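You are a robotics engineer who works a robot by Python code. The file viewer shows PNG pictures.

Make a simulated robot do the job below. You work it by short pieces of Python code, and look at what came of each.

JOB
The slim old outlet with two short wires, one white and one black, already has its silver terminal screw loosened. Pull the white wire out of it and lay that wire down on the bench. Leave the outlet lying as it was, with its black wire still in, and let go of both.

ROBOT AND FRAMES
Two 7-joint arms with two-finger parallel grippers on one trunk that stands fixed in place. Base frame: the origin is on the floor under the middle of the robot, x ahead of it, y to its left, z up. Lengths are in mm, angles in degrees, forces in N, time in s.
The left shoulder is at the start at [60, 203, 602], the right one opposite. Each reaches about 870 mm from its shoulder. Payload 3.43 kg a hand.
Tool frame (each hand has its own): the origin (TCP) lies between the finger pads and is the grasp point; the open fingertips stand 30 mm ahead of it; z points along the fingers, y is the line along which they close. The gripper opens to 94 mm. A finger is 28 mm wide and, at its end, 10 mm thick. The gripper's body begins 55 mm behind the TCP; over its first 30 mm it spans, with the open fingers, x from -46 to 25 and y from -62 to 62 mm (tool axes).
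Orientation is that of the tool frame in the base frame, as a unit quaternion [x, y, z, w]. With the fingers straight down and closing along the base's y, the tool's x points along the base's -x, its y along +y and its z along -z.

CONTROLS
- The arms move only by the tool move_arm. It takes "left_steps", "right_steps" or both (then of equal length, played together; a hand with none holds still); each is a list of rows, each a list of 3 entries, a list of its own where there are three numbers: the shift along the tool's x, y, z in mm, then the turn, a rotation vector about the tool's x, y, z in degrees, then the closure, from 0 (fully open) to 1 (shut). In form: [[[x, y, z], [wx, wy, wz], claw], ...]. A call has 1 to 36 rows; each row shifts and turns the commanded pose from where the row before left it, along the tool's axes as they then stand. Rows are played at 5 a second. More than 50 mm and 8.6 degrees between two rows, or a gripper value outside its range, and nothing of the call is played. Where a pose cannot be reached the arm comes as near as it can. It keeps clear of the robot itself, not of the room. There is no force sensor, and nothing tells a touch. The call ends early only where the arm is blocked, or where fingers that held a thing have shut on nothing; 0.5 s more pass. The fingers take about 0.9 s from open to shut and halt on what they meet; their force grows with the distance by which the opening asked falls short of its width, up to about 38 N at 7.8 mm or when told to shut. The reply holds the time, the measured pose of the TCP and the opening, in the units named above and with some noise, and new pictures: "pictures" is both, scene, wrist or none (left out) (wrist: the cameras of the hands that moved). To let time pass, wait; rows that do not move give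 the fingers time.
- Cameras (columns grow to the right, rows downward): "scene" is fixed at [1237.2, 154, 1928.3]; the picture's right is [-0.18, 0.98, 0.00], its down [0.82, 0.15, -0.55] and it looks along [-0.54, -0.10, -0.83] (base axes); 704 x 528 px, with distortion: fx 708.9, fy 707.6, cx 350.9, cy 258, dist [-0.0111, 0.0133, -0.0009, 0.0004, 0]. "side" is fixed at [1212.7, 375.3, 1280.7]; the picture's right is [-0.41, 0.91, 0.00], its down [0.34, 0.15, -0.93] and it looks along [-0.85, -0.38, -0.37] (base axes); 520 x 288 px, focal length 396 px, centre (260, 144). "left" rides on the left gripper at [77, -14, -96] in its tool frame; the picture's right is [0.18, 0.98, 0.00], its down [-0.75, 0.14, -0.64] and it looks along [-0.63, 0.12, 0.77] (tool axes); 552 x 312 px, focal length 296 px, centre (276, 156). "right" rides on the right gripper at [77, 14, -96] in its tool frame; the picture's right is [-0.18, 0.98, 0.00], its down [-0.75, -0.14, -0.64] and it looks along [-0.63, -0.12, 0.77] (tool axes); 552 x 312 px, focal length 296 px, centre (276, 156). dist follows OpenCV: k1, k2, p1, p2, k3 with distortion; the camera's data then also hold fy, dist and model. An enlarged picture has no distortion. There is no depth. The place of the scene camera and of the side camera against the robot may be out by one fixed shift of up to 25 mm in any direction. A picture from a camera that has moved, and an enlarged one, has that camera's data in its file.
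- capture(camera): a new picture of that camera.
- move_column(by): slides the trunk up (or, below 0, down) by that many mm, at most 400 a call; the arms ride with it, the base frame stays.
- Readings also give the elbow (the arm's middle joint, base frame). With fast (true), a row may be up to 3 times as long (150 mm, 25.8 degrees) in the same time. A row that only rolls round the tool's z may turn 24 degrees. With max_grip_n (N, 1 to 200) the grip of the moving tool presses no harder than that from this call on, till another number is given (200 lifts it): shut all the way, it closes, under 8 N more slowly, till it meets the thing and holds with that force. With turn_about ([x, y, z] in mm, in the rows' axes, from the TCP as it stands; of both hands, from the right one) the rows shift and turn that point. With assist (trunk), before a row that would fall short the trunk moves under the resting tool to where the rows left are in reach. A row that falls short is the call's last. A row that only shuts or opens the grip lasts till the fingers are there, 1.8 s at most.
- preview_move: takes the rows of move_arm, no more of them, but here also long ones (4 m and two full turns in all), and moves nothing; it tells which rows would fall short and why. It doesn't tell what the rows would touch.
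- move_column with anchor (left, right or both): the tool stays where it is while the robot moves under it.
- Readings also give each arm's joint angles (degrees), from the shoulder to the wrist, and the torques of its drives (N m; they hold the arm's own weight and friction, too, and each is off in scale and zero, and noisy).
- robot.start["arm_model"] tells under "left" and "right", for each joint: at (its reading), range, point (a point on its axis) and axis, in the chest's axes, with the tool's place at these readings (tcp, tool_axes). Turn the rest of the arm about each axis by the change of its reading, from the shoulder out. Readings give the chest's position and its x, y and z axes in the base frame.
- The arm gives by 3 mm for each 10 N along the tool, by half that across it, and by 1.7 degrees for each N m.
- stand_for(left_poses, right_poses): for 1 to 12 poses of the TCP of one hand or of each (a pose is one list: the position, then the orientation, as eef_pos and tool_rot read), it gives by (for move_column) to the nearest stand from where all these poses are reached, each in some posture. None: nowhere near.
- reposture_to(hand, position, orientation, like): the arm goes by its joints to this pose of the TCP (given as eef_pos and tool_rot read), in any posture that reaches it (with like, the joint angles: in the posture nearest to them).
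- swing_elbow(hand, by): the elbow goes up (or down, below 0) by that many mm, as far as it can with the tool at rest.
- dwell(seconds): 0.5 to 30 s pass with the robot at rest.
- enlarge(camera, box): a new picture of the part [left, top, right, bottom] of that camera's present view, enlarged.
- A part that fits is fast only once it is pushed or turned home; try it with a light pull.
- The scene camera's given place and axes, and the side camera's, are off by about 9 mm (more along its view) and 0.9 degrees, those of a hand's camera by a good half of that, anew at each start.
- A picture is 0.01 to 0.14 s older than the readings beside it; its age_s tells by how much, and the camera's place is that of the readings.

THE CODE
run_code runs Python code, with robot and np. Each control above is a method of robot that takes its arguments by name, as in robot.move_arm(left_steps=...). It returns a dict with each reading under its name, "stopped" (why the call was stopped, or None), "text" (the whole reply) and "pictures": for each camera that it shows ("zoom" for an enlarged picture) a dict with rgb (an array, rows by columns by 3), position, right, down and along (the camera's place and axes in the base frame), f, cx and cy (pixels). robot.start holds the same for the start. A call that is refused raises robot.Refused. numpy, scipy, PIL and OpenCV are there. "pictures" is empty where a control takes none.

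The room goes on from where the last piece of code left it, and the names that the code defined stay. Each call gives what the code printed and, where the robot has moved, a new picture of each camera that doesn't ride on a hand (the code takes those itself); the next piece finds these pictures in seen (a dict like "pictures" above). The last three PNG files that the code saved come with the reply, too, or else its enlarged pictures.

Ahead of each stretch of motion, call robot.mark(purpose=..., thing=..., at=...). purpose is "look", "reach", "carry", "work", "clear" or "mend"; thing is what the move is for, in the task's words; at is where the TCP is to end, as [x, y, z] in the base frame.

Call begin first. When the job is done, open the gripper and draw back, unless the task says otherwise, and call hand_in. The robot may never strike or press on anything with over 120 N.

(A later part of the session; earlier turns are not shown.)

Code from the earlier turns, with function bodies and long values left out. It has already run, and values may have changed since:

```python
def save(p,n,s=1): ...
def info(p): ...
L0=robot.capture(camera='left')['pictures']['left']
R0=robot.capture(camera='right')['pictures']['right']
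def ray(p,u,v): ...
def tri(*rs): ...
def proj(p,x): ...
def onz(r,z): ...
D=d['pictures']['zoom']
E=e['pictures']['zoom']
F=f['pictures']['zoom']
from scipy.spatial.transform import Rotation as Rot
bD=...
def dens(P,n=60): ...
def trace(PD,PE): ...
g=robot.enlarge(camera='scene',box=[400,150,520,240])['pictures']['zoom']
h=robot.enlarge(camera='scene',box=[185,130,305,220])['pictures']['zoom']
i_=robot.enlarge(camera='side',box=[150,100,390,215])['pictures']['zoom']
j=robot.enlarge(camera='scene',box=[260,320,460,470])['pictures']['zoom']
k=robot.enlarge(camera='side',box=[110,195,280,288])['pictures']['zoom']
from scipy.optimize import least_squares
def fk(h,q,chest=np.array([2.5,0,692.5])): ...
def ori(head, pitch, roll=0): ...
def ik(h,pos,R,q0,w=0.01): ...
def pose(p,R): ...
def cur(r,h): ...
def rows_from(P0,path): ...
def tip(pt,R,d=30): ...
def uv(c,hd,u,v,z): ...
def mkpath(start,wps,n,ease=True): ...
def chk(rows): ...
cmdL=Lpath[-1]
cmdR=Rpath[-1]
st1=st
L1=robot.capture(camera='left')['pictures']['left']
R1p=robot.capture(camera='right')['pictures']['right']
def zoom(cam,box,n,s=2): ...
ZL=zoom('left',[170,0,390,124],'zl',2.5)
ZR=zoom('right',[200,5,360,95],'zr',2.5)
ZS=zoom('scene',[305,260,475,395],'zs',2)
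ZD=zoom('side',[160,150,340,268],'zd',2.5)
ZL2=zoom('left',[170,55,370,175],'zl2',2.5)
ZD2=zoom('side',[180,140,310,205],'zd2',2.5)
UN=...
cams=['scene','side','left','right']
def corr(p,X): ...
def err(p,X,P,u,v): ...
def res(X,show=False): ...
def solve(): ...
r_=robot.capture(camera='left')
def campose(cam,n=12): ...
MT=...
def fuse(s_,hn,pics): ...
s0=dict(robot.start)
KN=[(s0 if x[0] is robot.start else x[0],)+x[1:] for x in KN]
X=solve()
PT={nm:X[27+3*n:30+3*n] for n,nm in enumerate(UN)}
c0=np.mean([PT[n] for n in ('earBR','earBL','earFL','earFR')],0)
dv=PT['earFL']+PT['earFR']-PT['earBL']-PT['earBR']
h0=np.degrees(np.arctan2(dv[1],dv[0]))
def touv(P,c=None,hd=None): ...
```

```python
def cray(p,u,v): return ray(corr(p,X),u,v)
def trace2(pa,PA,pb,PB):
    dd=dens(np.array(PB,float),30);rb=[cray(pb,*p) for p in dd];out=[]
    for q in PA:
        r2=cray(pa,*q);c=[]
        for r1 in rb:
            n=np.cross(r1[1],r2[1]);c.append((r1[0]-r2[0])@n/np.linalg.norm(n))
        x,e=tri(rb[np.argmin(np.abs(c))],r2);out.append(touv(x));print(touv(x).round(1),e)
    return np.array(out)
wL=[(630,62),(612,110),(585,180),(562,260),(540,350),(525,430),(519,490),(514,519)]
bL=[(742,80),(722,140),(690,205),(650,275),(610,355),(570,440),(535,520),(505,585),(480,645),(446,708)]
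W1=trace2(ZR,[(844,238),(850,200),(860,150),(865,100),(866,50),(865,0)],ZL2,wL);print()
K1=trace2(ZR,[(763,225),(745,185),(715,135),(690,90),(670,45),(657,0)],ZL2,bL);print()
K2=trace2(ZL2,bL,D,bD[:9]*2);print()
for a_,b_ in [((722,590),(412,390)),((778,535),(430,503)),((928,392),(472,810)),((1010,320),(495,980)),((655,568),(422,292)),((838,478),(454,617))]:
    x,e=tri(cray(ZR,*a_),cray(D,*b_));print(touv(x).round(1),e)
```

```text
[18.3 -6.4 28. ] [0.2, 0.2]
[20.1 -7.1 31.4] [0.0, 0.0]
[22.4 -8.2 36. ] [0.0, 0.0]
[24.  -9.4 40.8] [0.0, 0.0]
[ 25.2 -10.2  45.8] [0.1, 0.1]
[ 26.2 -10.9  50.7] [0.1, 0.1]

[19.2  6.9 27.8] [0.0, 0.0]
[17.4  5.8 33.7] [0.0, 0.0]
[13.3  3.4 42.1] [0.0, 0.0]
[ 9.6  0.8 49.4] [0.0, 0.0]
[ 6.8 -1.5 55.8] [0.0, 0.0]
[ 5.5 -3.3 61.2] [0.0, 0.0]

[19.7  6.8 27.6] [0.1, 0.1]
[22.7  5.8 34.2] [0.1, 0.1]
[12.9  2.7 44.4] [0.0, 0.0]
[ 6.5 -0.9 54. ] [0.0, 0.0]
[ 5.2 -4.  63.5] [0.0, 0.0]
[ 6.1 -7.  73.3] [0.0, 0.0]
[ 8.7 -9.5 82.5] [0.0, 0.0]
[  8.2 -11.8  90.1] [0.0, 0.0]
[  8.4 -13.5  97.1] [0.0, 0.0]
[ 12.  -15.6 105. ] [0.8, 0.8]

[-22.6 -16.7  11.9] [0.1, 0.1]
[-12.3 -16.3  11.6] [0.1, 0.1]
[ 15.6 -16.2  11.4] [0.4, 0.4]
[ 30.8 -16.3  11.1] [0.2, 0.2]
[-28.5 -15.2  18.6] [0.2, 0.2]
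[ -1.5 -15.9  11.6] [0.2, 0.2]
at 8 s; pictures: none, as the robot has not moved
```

```python
RL=ori(h0,38,180)
gL=(tip(uv(c0,h0,-7,0,915.2),RL),RL,.5)
path=mkpath(cur(st1,'left')+(.3,),[gL],8);lr=rows_from(cur(st1,'left'),path)
print(robot.preview_move(left_steps=lr)['text'])
robot.mark(purpose='reach',thing='slim old outlet',at=[float(v) for v in gL[0]])
st=robot.move_arm(left_steps=lr);print(st['text']);st2=st
ZL3=zoom('left',[150,60,410,207],'zl',2.5);ZR3=zoom('right',[200,5,360,95],'zr',2.5);ZD3=zoom('side',[205,195,325,268],'zd',2.5)
fuse(st2,'left',[ZL3]);fuse(st2,'right',[ZR3]);print(gL[0],st2['left_eef_pos'],st2['right_eef_pos'])
```

```text
every row is in reach
t: 9.9
left_eef_pos: [721.0, 152.9, 931.7]
left_tool_rot: [-0.118, 0.891, 0.059, 0.434]
left_finger_gap: 46.7
left_joint angles: [-29.2, 36.2, -13.0, 50.7, -41.7, 56.4, 38.7]
left_joint torques: [-7.49, -15.17, 1.36, -6.78, -0.44, -0.71, 0.04]
left_elbow: [264.9, 189.4, 973.2]
right_eef_pos: [662.8, -6.5, 980.0]
right_tool_rot: [0.677, 0.332, 0.544, -0.368]
right_finger_gap: 27.9
right_joint angles: [-10.2, 28.6, 7.0, 67.0, 55.5, 43.3, 106.9]
right_joint torques: [-5.31, -14.82, 3.34, -7.04, 0.87, -0.15, 0.0]
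right_elbow: [251.0, -263.6, 974.9]
left joints allow a turn about the tool's z of: [210.0, -160.0]
trunk travel left (down, up): [-250.0, 0.0]
chest position: [2.3, -0.8, 695.6]
chest axes: [[1.0, 0.0, -0.0031], [0.0, 1.0, 0.0002], [0.0031, -0.0002, 1.0]]
[720.52 152.01 933.67] [720.55 152.54 933.04] [662.47  -5.59 980.41]
at 10 s; pictures: scene, side, zl.png, zr.png, zd.png
```

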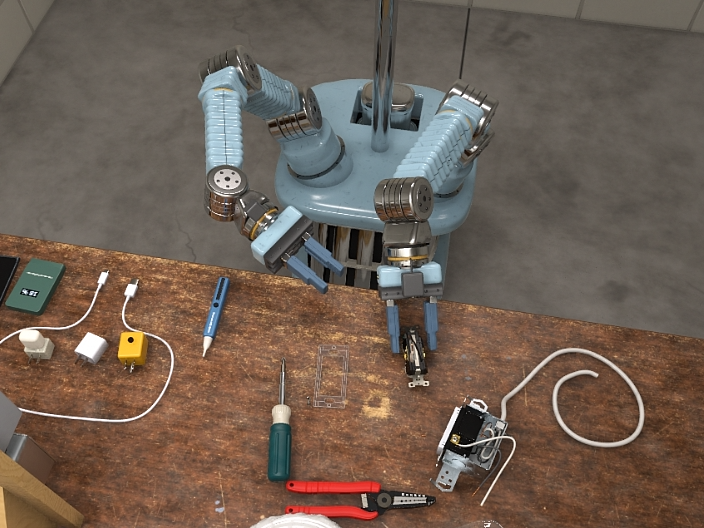

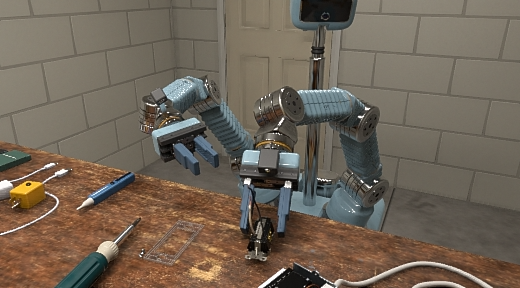

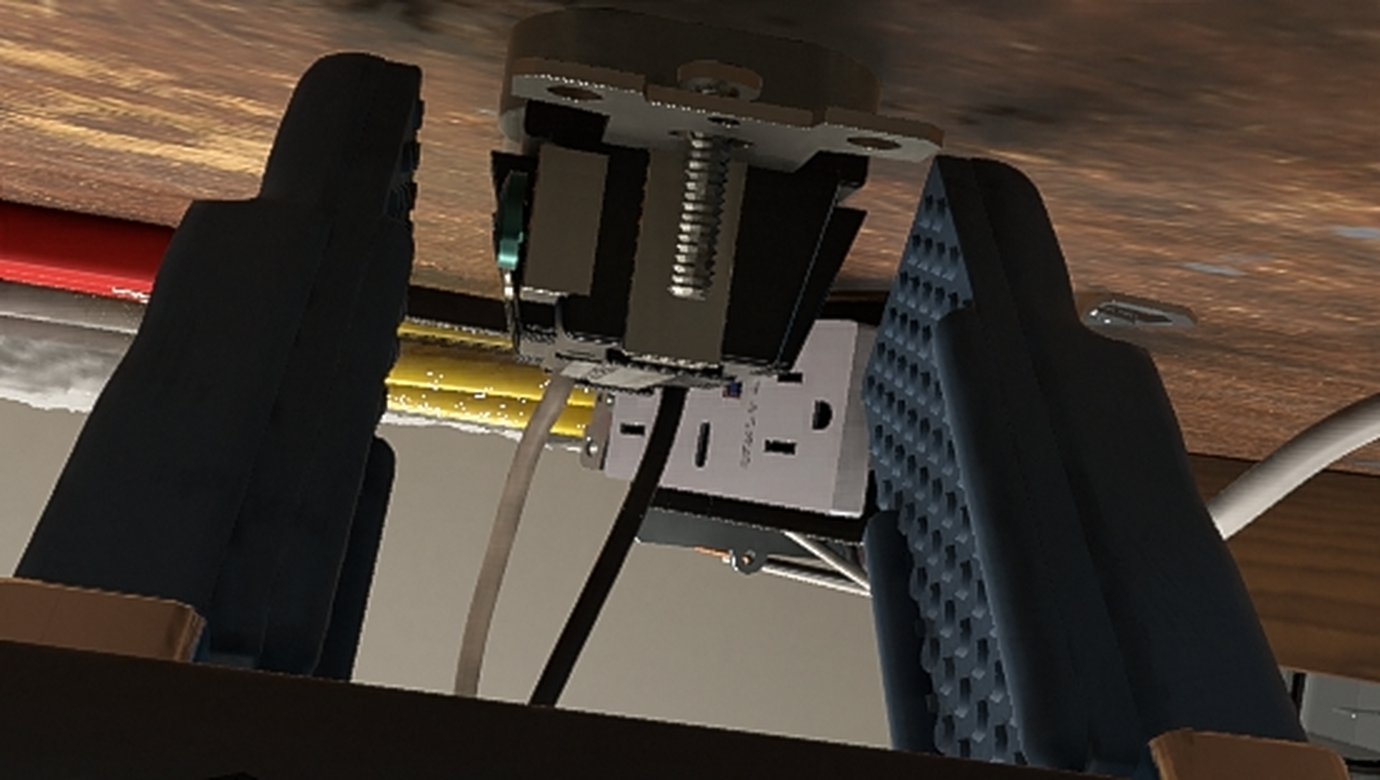

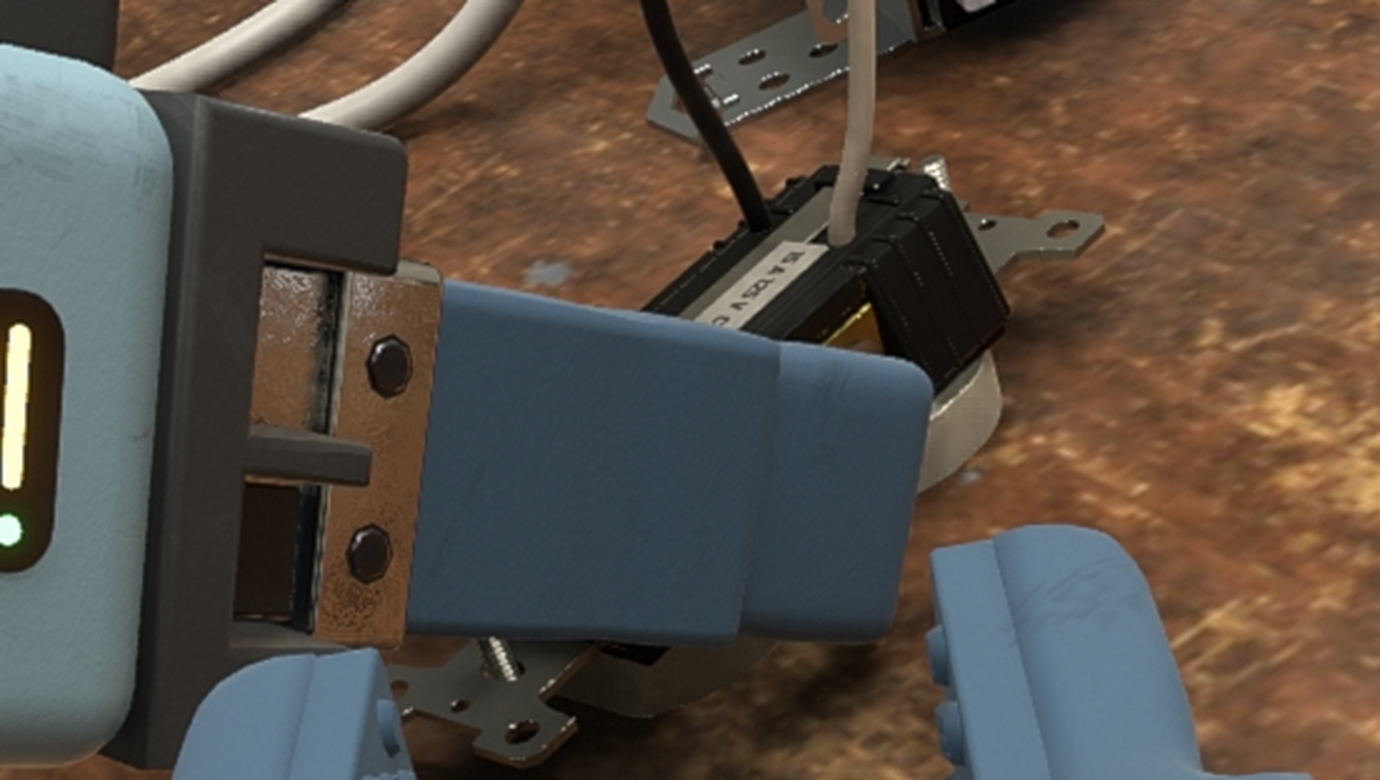

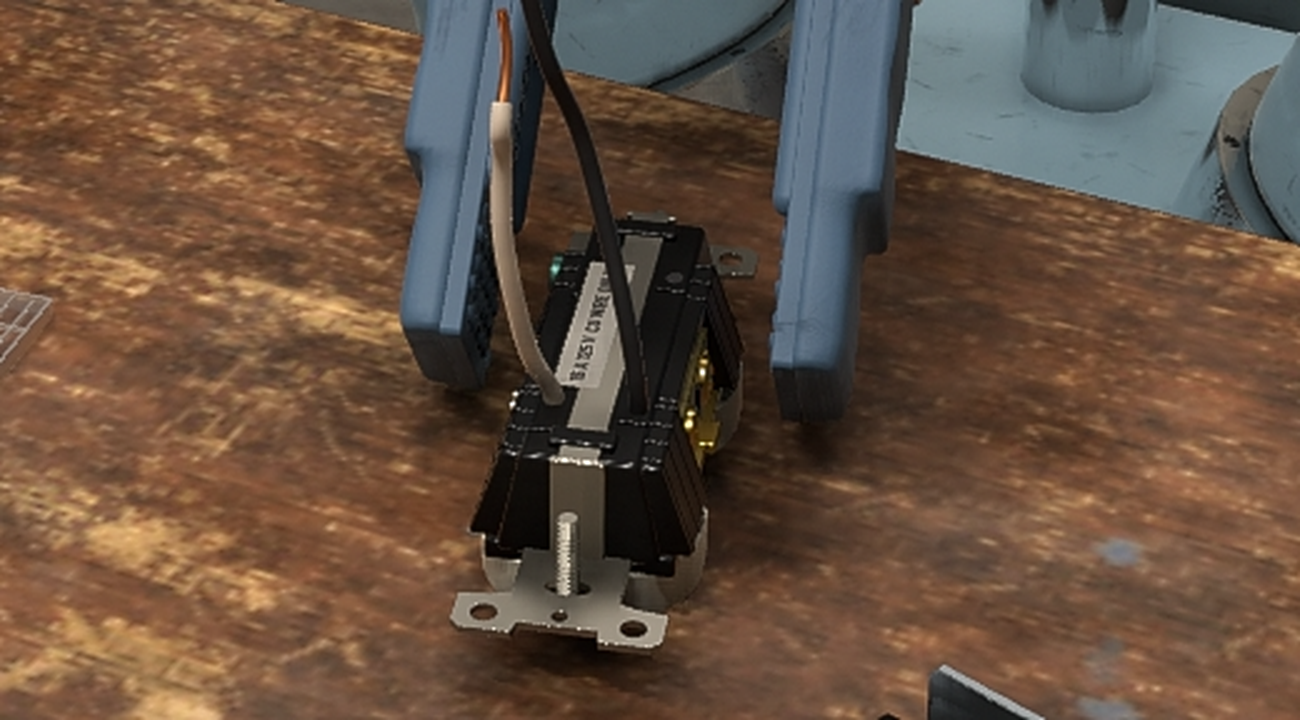

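```python
robot.mark(purpose='reach',thing='slim old outlet',at=[float(v) for v in gL[0]])
st=robot.move_arm(left_steps=[[[0,0,0],[0,0,0],1]],max_grip_n=36);print(st['text']);st3=st
ZL4=zoom('left',[150,60,410,207],'zl',2.5);ZR4=zoom('right',[200,5,360,95],'zr',2.5);ZD4=zoom('side',[205,195,325,268],'zd',2.5)
fuse(st3,'left',[ZL4]);fuse(st3,'right',[ZR4]);print(gL[0],st3['left_eef_pos'],st3['right_eef_pos'])
```

```text
t: 10.8
left_eef_pos: [721.0, 152.0, 932.1]
left_tool_rot: [-0.118, 0.892, 0.06, 0.433]
left_finger_gap: 32.9
left_joint angles: [-29.2, 36.4, -13.0, 50.4, -41.6, 56.6, 38.5]
left_joint torques: [-7.33, -13.04, 1.44, -6.21, -0.16, -0.34, 0.05]
left_elbow: [268.4, 191.0, 972.6]
right_eef_pos: [662.7, -6.5, 980.0]
right_tool_rot: [0.677, 0.332, 0.544, -0.368]
right_finger_gap: 27.9
right_joint angles: [-10.2, 28.7, 7.0, 67.0, 55.5, 43.3, 106.9]
right_joint torques: [-5.33, -14.69, 3.26, -6.88, 0.87, -0.18, 0.04]
right_elbow: [249.8, -260.3, 972.0]
left joints allow a turn about the tool's z of: [210.0, -160.0]
trunk travel left (down, up): [-250.0, 0.0]
chest position: [2.1, -0.8, 695.6]
chest axes: [[1.0, 0.0, -0.0029], [0.0, 1.0, 0.0002], [0.0029, -0.0002, 1.0]]
[720.52 152.01 933.67] [720.81 152.03 932.98] [662.37  -5.54 980.41]
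at 11 s; pictures: scene, side, zl.png, zr.png, zd.png
```

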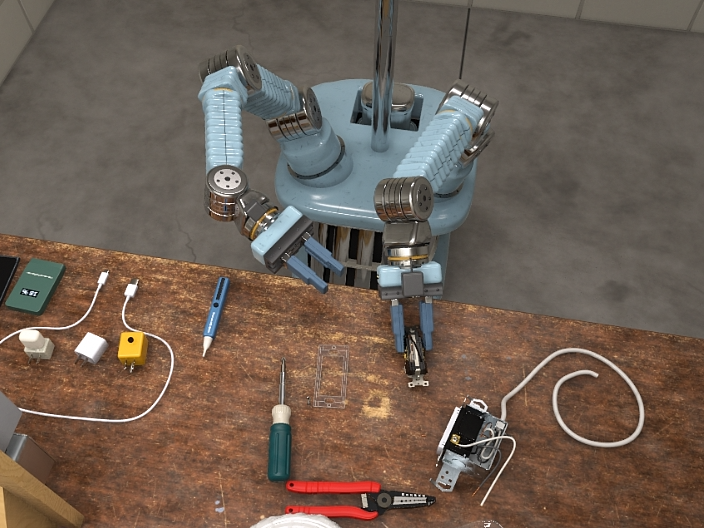

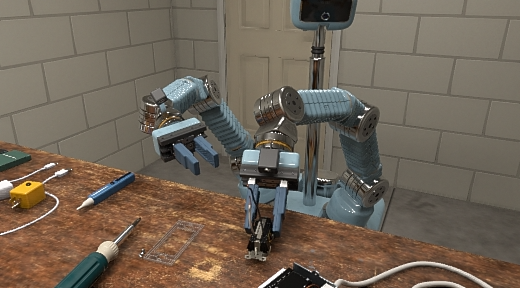

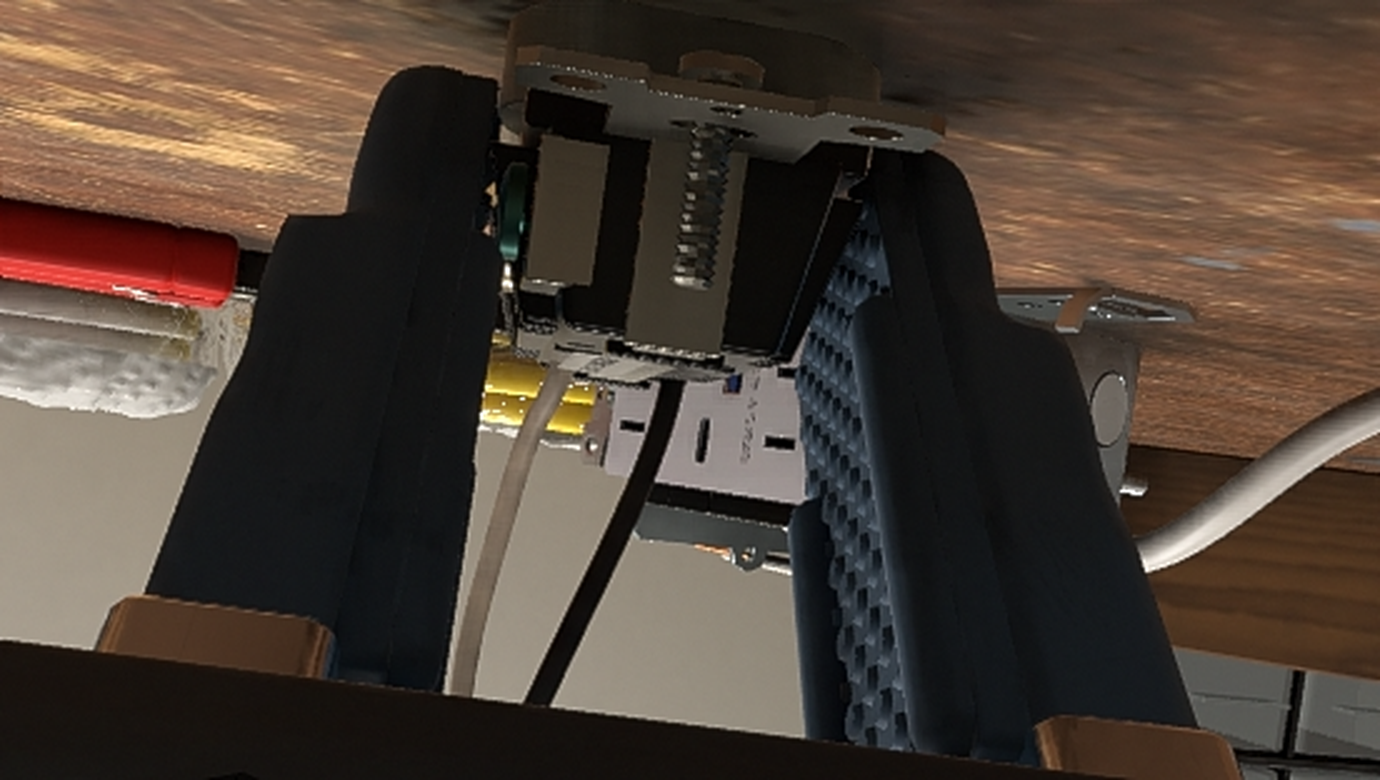

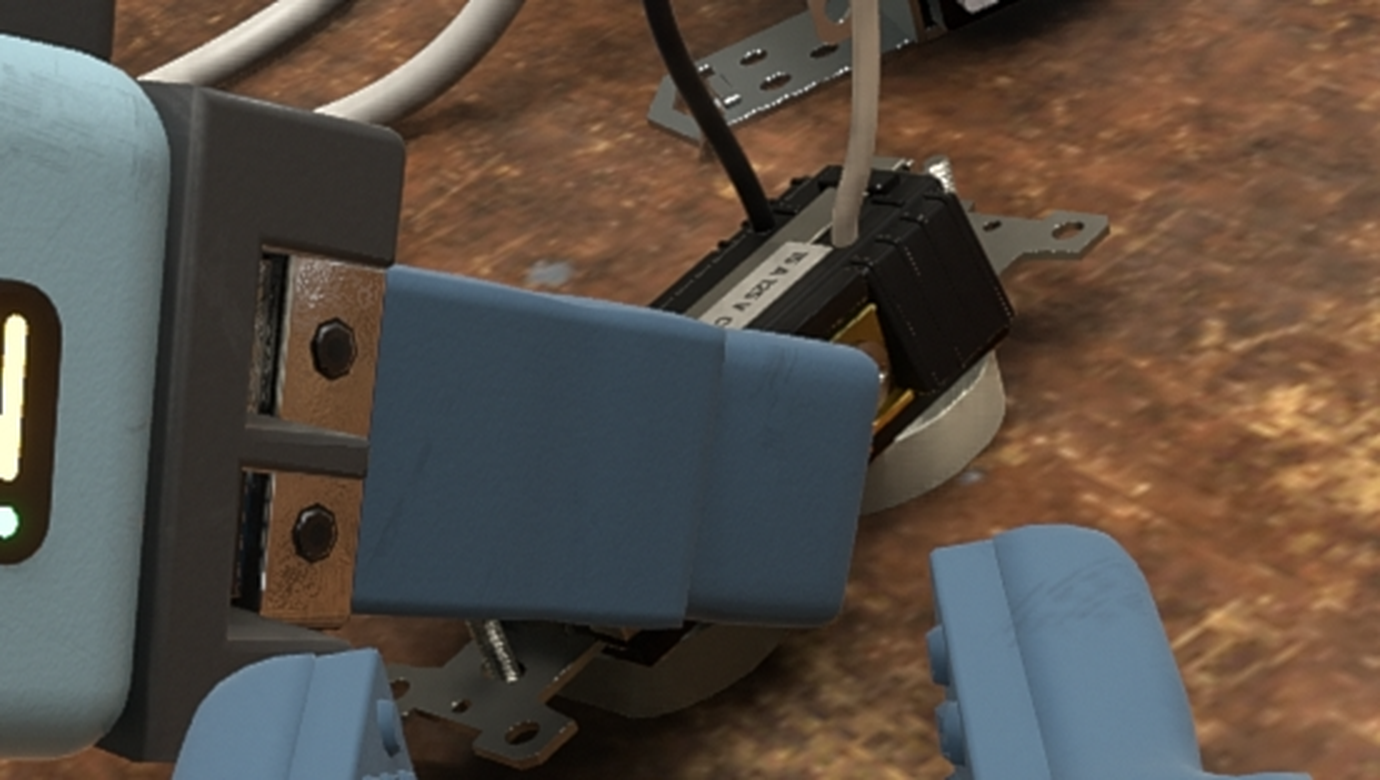

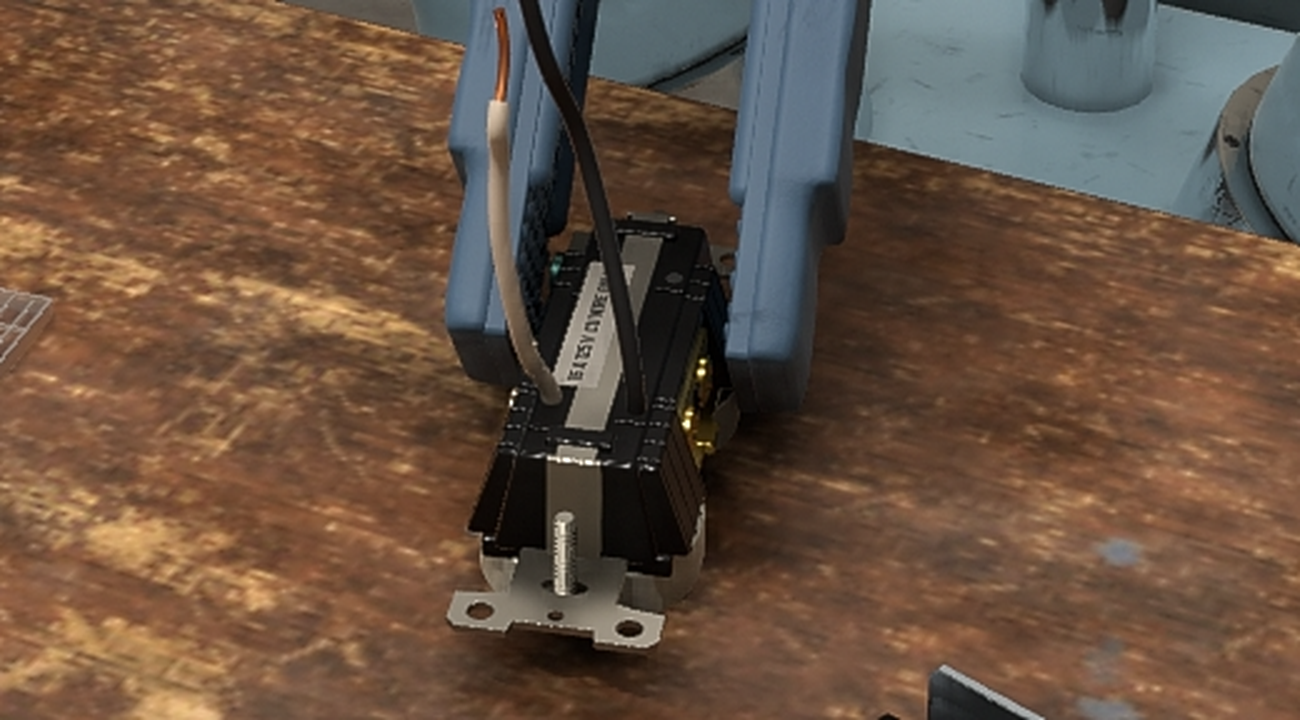

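```python
from scipy.spatial import cKDTree
def boxpts(lo,hi,d=3):
    ax=[np.linspace(l,h_,max(2,int((h_-l)/d)+1)) for l,h_ in zip(lo,hi)]
    G=np.stack(np.meshgrid(*ax),-1).reshape(-1,3)
    return G[np.any(np.isclose(G,lo)|np.isclose(G,hi),1)]
def hand(p,R,gap,sy):
    o=[]
    for s in (1,-1):
        o+=[boxpts([-14,gap/2,10],[14,gap/2+11,31],1.5)*[1,s,1],boxpts([-17,gap/2,-55],[17,gap/2+18,10])*[1,s,1]]
    o+=[boxpts([-30,-55,-115],[30,55,-55]),boxpts([-46,-18,-100],[-25,18,-55]),boxpts([-42,-45,-250],[42,45,-115],5),boxpts([60,sy*14-20,-125],[105,sy*14+20,-85],4)]
    return np.vstack(o)@R.T+p
for c1,h1,hr in [(c0[:2],h0,46),((730,148),-5,55),((722,143),-13,58),((720,140),-13,60),((722,143),-20,58),((722,143),-25,58)]:
    RL1=ori(h1,38,180);pl=tip(uv(c1,h1,-7,0,915.2),RL1);RR=ori(hr,6,9);w=uv(c1,h1,26.4,-11.1,954)
    T=cKDTree(hand(pl,RL1,33,-1))
    print(c1,h1,hr,[round(T.query(hand(tip(w+[0,0,dz],RR,24+b_),RR,gp,1))[0].min(),1) for dz,b_,gp in [(0,40,12),(0,0,12),(22,0,3)]],[round(np.linalg.norm(w+[0,0,dz]-229*RR[:,2]-[61,-203,696])) for dz in (0,22)],hand(tip(w,RR,24),RR,12,1)[:,2].min().round(1))
```

```text
[750.12 159.91] 14.944087137178487 46 [np.float64(0.3), np.float64(0.2), np.float64(0.3)] [656, 666] 914.3
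(730, 148) -5 55 [np.float64(6.5), np.float64(1.0), np.float64(0.7)] [648, 658] 914.3
(722, 143) -13 58 [np.float64(11.4), np.float64(4.5), np.float64(13.0)] [645, 655] 914.3
(720, 140) -13 60 [np.float64(12.4), np.float64(5.2), np.float64(16.2)] [647, 657] 914.3
(722, 143) -20 58 [np.float64(15.3), np.float64(7.4), np.float64(24.3)] [642, 652] 914.3
(722, 143) -25 58 [np.float64(18.5), np.float64(9.6), np.float64(27.4)] [640, 650] 914.3
at 11 s; pictures: none, as the robot has not moved
```

```python
c1,h1,hr=(720,140),-14,60
RL1=ori(h1,38,180);hL=(tip(uv(c1,h1,-7,0,915.7),RL1),RL1,1)
RR=ori(hr,6,9);w=uv(c1,h1,26.6,-11.2,956)
n=11
Lpath=mkpath((gL[0],RL,1),[hL],n);Lpath=[(p+[0,0,2.5*np.sin(np.pi*(i+1)/n)**.5 if i<n-1 else 0],R,c) for i,(p,R,c) in enumerate(Lpath)]
pR=(tip(w,RR,24+32),RR,.868)
Rpath=mkpath(cur(st3,'right')+(.7,),[pR],n);Rpath=[(p,R,.868) for p,R,c in Rpath]
cl=[round(cKDTree(hand(a_[0],a_[1],33,-1)).query(hand(b_[0],b_[1],20,1))[0].min(),1) for a_,b_ in zip(Lpath,Rpath)];print(cl)
lr=rows_from((gL[0],RL),Lpath);rr=rows_from(cur(st3,'right'),Rpath)
pv=robot.preview_move(left_steps=lr,right_steps=rr)['text'];print(pv)
if 'every' in pv and min(cl)>6:
    robot.mark(purpose='reach',thing='white wire (outlet swivelled toward the right hand)',at=[float(v) for v in pR[0]])
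    st=robot.move_arm(left_steps=lr,right_steps=rr);print(st['text']);st4=st
    ZL5=zoom('left',[110,60,370,207],'zl',2.5);ZR5=zoom('right',[160,0,400,135],'zr',2.5);ZS5=zoom('scene',[340,280,450,372],'zs',2)
    fuse(st4,'left',[ZL5]);fuse(st4,'right',[ZR5]);print(hL[0],st4['left_eef_pos'],pR[0],st4['right_eef_pos'])
```

```text
[np.float64(44.7), np.float64(42.5), np.float64(38.3), np.float64(32.9), np.float64(26.9), np.float64(25.4), np.float64(27.9), np.float64(20.7), np.float64(11.0), np.float64(8.8), np.float64(11.0)]
every row is in reach
t: 14.1
left_eef_pos: [690.8, 149.4, 933.9]
left_tool_rot: [0.11, 0.892, -0.051, 0.435]
left_finger_gap: 32.9
left_joint angles: [-14.2, 24.6, 3.9, 64.2, -23.8, 45.3, 3.3]
left_joint torques: [-7.04, -13.72, 3.0, -7.28, -0.06, -0.98, 0.11]
left_elbow: [229.2, 263.2, 990.2]
right_eef_pos: [715.4, 75.0, 960.6]
right_tool_rot: [0.673, 0.322, 0.548, -0.379]
right_finger_gap: 12.0
right_joint angles: [-17.1, 44.2, 5.5, 49.2, 52.6, 40.2, 113.1]
right_joint torques: [-6.21, -17.75, 2.91, -6.92, 0.79, -0.23, 0.05]
right_elbow: [309.9, -199.8, 932.9]
left joints allow a turn about the tool's z of: [190.0, -210.0]
right joints allow a turn about the tool's z of: [60.0, -330.0]
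trunk travel left (down, up): [-250.0, 0.0]
chest position: [2.3, -0.5, 695.6]
chest axes: [[1.0, 0.0, -0.0031], [0.0, 1.0, -0.0004], [0.0031, 0.0004, 1.0]]
[690.27 147.41 934.17] [690.75 148.75 934.88] [715.25  74.47 961.85] [714.74  74.63 960.85]
at 14 s; pictures: scene, side, zl.png, zr.png, zs.png
```

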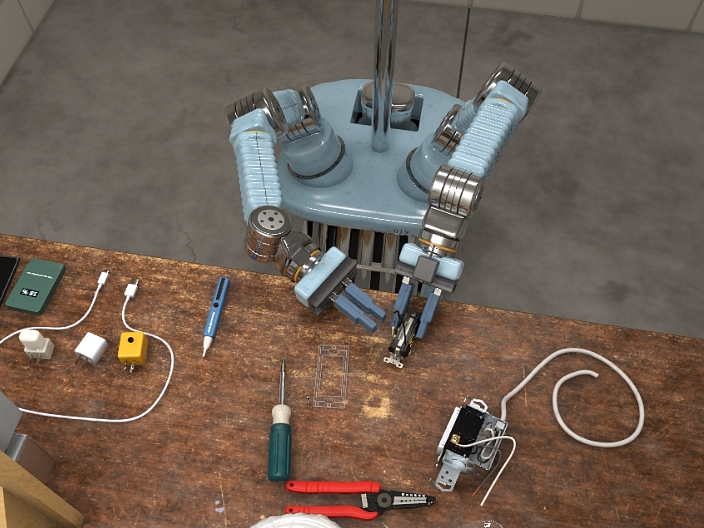

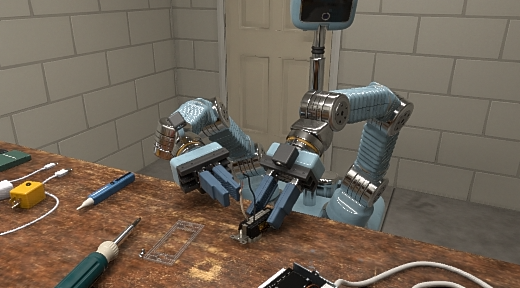

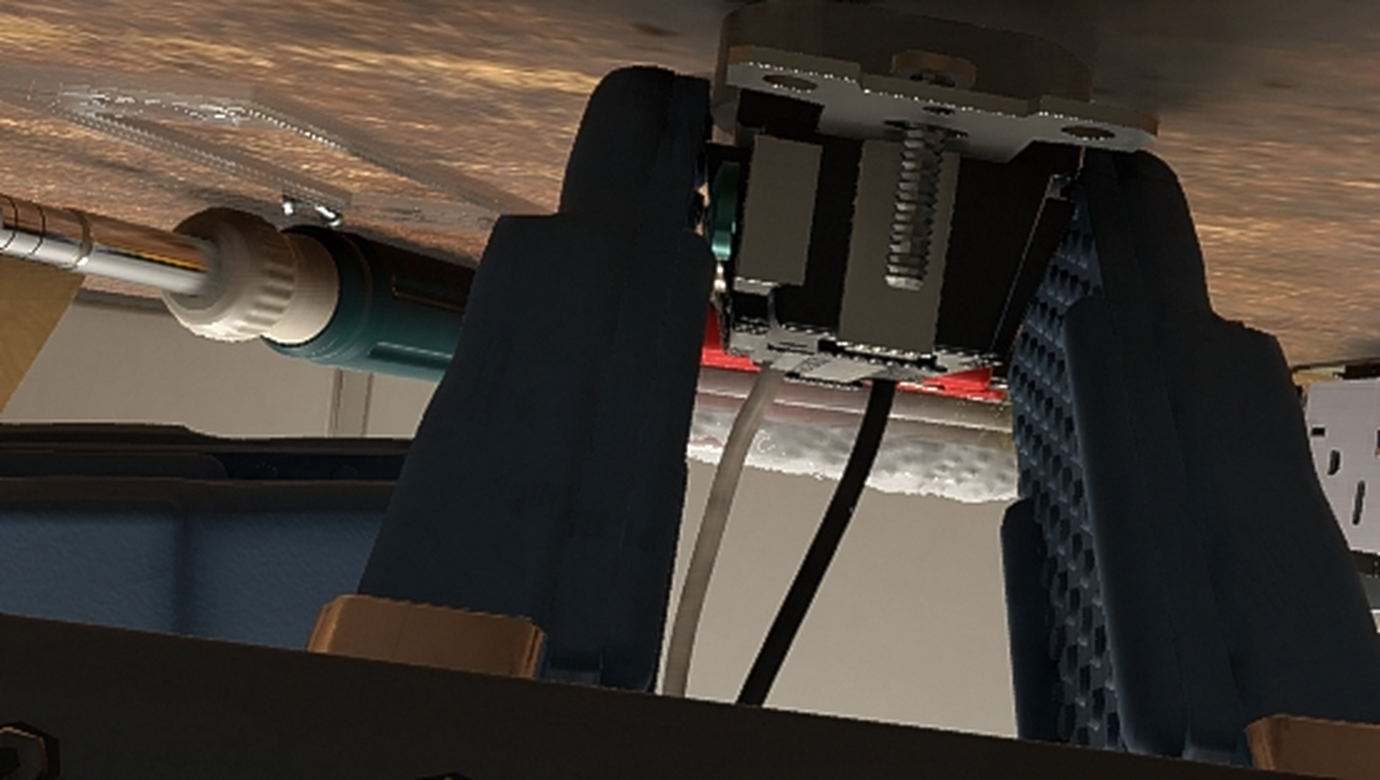

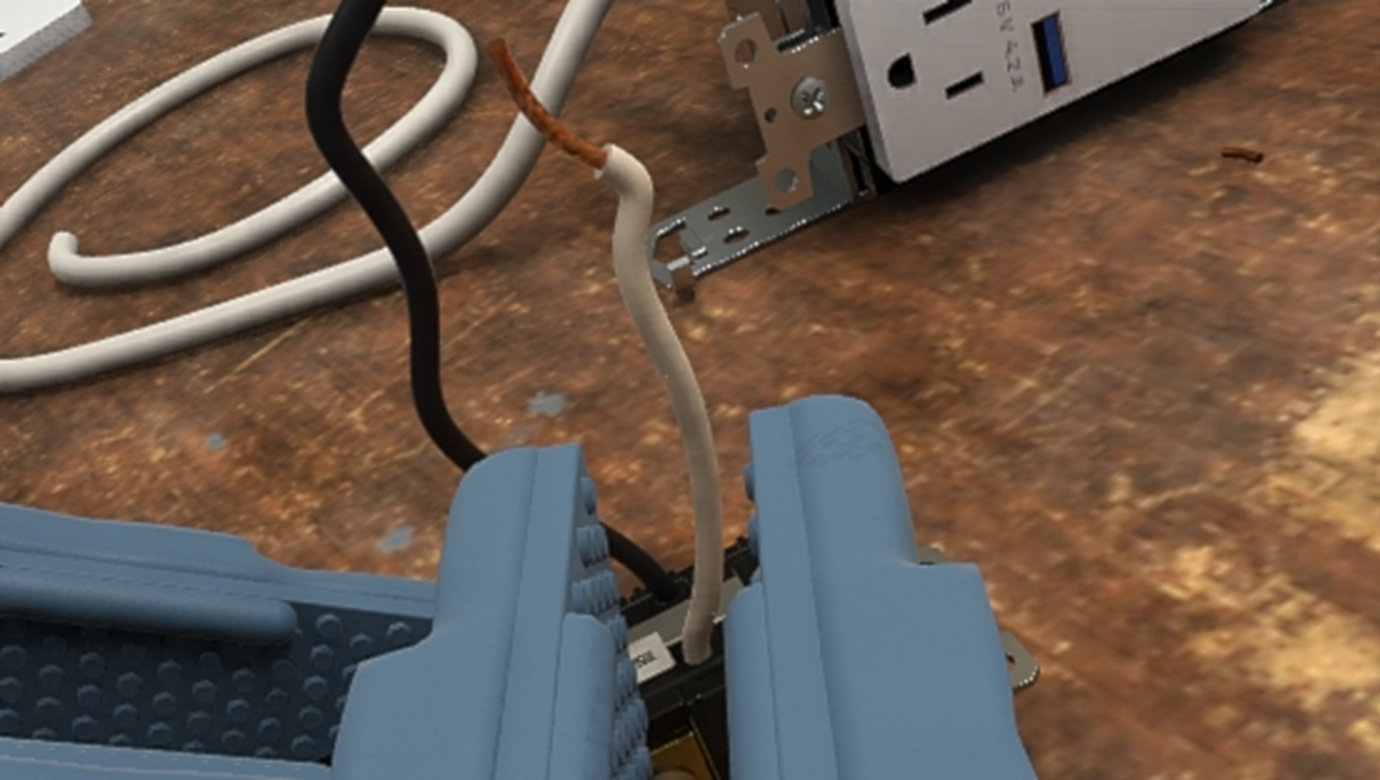

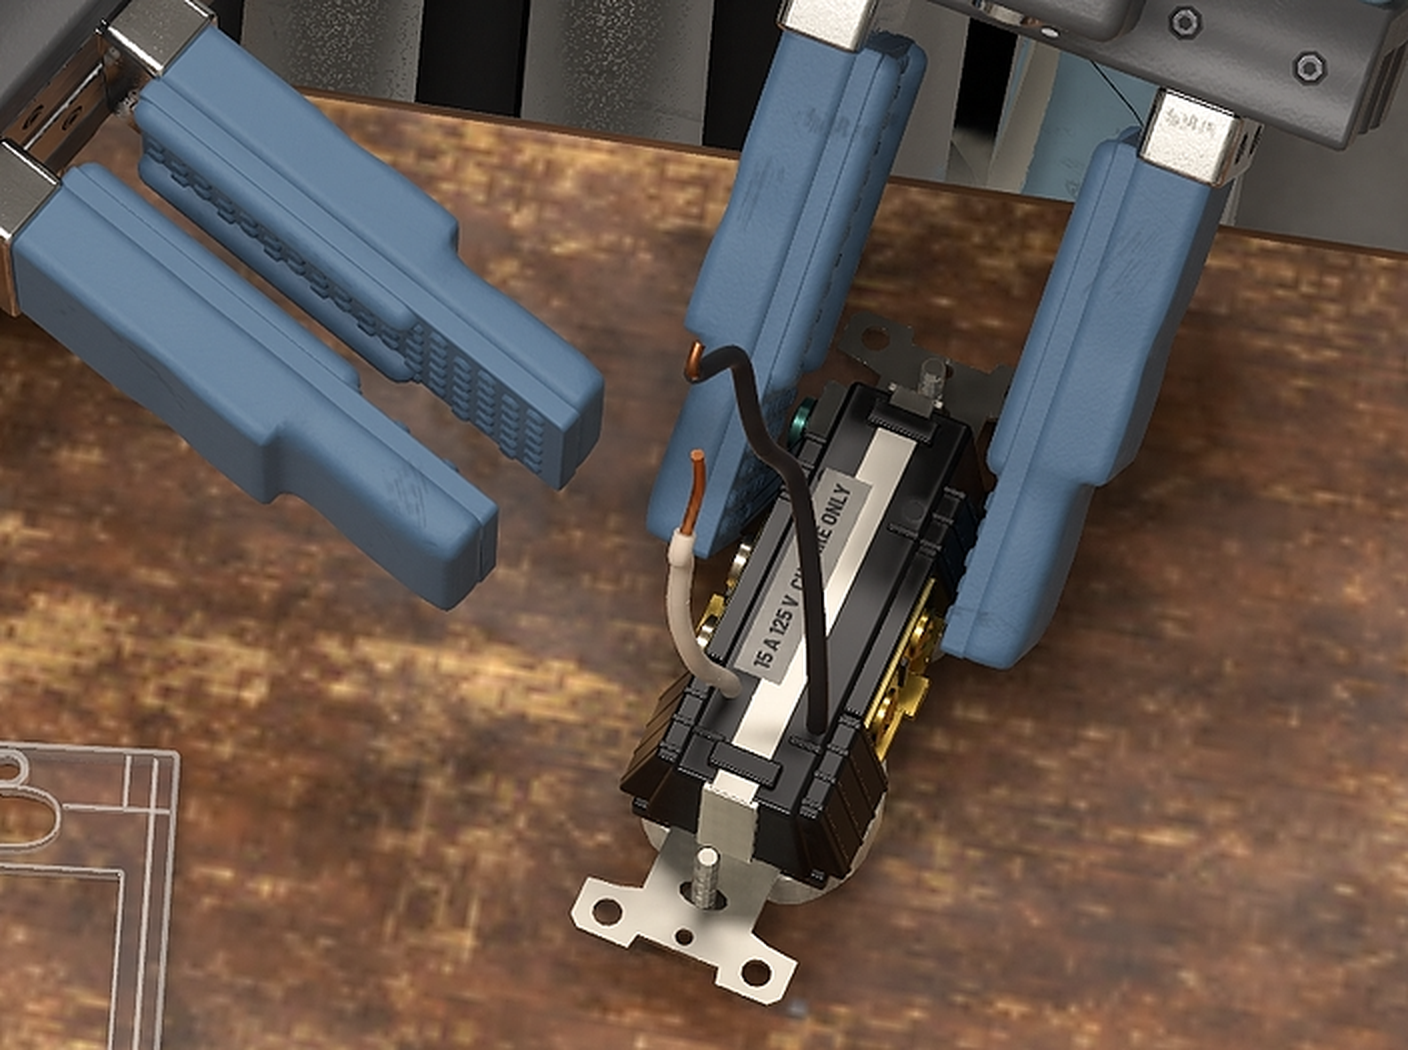

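```python
pr,Rr=cur(st4,'right')
def tr3(pa,PA,pb,PB,fr):
    dd=dens(np.array(PB,float),30);rb=[cray(pb,*p) for p in dd];out=[]
    for q in PA:
        r2=cray(pa,*q);c=[]
        for r1 in rb:
            n=np.cross(r1[1],r2[1]);c.append((r1[0]-r2[0])@n/np.linalg.norm(n))
        x,e=tri(rb[np.argmin(np.abs(c))],r2);out.append(x);print((fr[1].T@(x-fr[0])).round(1),touv(x,c1,h1).round(1),e)
    return np.array(out)
wR=[(697,655),(705,600),(708,540),(703,470),(688,400),(660,335),(633,270),(635,190),(607,160),(545,120),(497,45)]
wS=[(735,690),(712,675),(692,655),(680,620),(678,585),(681,555),(686,535),(697,495),(697,455)]
W2=tr3(ZR5,wR,ZS5,wS,(pr,Rr));print()
tr3(ZR5,wR[:6],ZL5,[(771,370),(745,430),(722,490),(700,570),(685,635),(675,695)],(pr,Rr));print()
K3=tr3(ZR5,[(672,592),(640,562),(608,538),(470,457),(435,420),(423,330),(400,235),(330,130),(355,10)],ZS5,[(818,730),(818,650),(812,560),(800,490),(785,462),(757,432),(745,380),(733,355),(695,375)],(pr,Rr));print()
for a_,b_ in [((581,444),(561,431)),((750,412),(497,504))]:
    x,e=tri(cray(ZR5,*a_),cray(ZS5,*b_));print(Rr.T@(x-pr),e)
```

```text
[-22.8  -3.4  56.4] [ 18.6 -11.2  32.6] [0.0, 0.0]
[-17.6  -1.7  58.2] [21.7 -9.7 37.3] [0.0, 0.0]
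[-14.2  -0.6  64.4] [25.  -3.8 39.8] [0.0, 0.0]
[-3.3  0.6 57.9] [26.4 -9.7 51. ] [0.0, 0.0]
[ 4.6  0.5 56.4] [ 27.4 -10.6  58.9] [0.0, 0.0]
[11.8 -0.8 54.7] [ 27.  -11.4  66.4] [0.0, 0.0]
[18.3 -2.  53.9] [ 26.8 -11.5  73. ] [0.0, 0.0]
[24.6 -0.5 54.8] [ 29.6 -10.6  79. ] [0.0, 0.0]
[27.7 -2.3 54. ] [ 28.2 -10.6  82.3] [0.0, 0.0]
[32.2 -6.5 52.3] [ 24.6 -10.8  87.6] [0.0, 0.0]
[38.8 -8.7 50.1] [ 23.2 -11.8  94.7] [0.0, 0.0]

[-26.4  -4.   62.5] [19.1 -5.4 28.6] [0.2, 0.2]
[-19.1  -1.9  60.8] [22.  -7.2 35.6] [0.0, 0.0]
[-11.3  -0.3  59. ] [24.4 -9.  43.1] [0.0, 0.0]
[-3.1  0.6 57.6] [ 26.4 -10.   51.3] [0.1, 0.1]
[ 4.7  0.5 56.3] [ 27.3 -10.8  59.1] [0.0, 0.0]
[11.7 -0.8 55.1] [ 27.1 -11.1  66.2] [0.0, 0.0]

[-26.1  -6.6  76.3] [20.4  8.4 27.7] [0.0, 0.0]
[-20.4  -9.1  73.9] [18.4  7.3 34. ] [0.1, 0.1]
[-15.6 -11.8  71.4] [16.2  6.  39.4] [0.0, 0.0]
[  1.3 -21.7  60. ] [ 6.7 -1.1 58.8] [0.0, 0.0]
[  7.1 -23.3  56.4] [ 5.3 -3.6 65.1] [0.0, 0.0]
[ 16.1 -21.8  55.2] [ 8.1 -4.6 73.8] [0.0, 0.0]
[ 25.8 -20.6  51. ] [ 9.8 -8.4 83.7] [0.0, 0.0]
[ 36.5 -22.3  44.5] [  8.4 -13.5  95.2] [0.0, 0.0]
[ 44.2 -17.9  45. ] [ 14.1 -13.8 102. ] [0.0, 0.0]

[13.85 -6.63 29.99] [0.0, 0.0]
[14.05  6.76 29.93] [0.1, 0.1]
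at 14 s; pictures: none, as the robot has not moved
```

```python
gR=pr+Rr@[0,0,33]
robot.mark(purpose='reach',thing='white wire',at=[float(v) for v in gR])
st=robot.move_arm(right_steps=[[[0,0,d_],[0,0,0],.868] for d_ in (5,9,9,6,4)]);print(st['text']);st5=st
ZL6=zoom('left',[110,60,370,207],'zl',2.5);ZR6=zoom('right',[160,0,400,135],'zr',2.5);ZS6=zoom('scene',[340,280,450,372],'zs',2)
fuse(st5,'left',[ZL6]);fuse(st5,'right',[ZR6]);print(st5['left_eef_pos'],gR,st5['right_eef_pos'])
```

```text
t: 15.3
left_eef_pos: [690.9, 149.6, 933.8]
left_tool_rot: [0.11, 0.892, -0.051, 0.435]
left_finger_gap: 32.9
left_joint angles: [-14.3, 24.6, 3.9, 64.2, -23.8, 45.3, 3.3]
left_joint torques: [-6.82, -14.07, 3.22, -7.19, 0.03, -0.99, 0.03]
left_elbow: [229.2, 263.2, 990.2]
right_eef_pos: [731.0, 103.0, 957.2]
right_tool_rot: [0.674, 0.321, 0.548, -0.378]
right_finger_gap: 12.0
right_joint angles: [-20.3, 51.5, 2.8, 37.6, 49.8, 42.1, 119.0]
right_joint torques: [-6.37, -19.47, 2.63, -6.62, 0.9, -0.46, 0.0]
right_elbow: [332.7, -169.2, 904.7]
right joints allow a turn about the tool's z of: [50.0, -310.0]
trunk travel left (down, up): [-250.0, 0.0]
chest position: [2.4, -0.3, 695.6]
chest axes: [[1.0, -0.0001, -0.0033], [0.0001, 1.0, -0.0006], [0.0033, 0.0006, 1.0]]
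[690.85 148.96 934.78] [731.07 103.07 957.14] [731.05 103.04 957.52]
at 15 s; pictures: scene, side, zl.png, zr.png, zs.png
```

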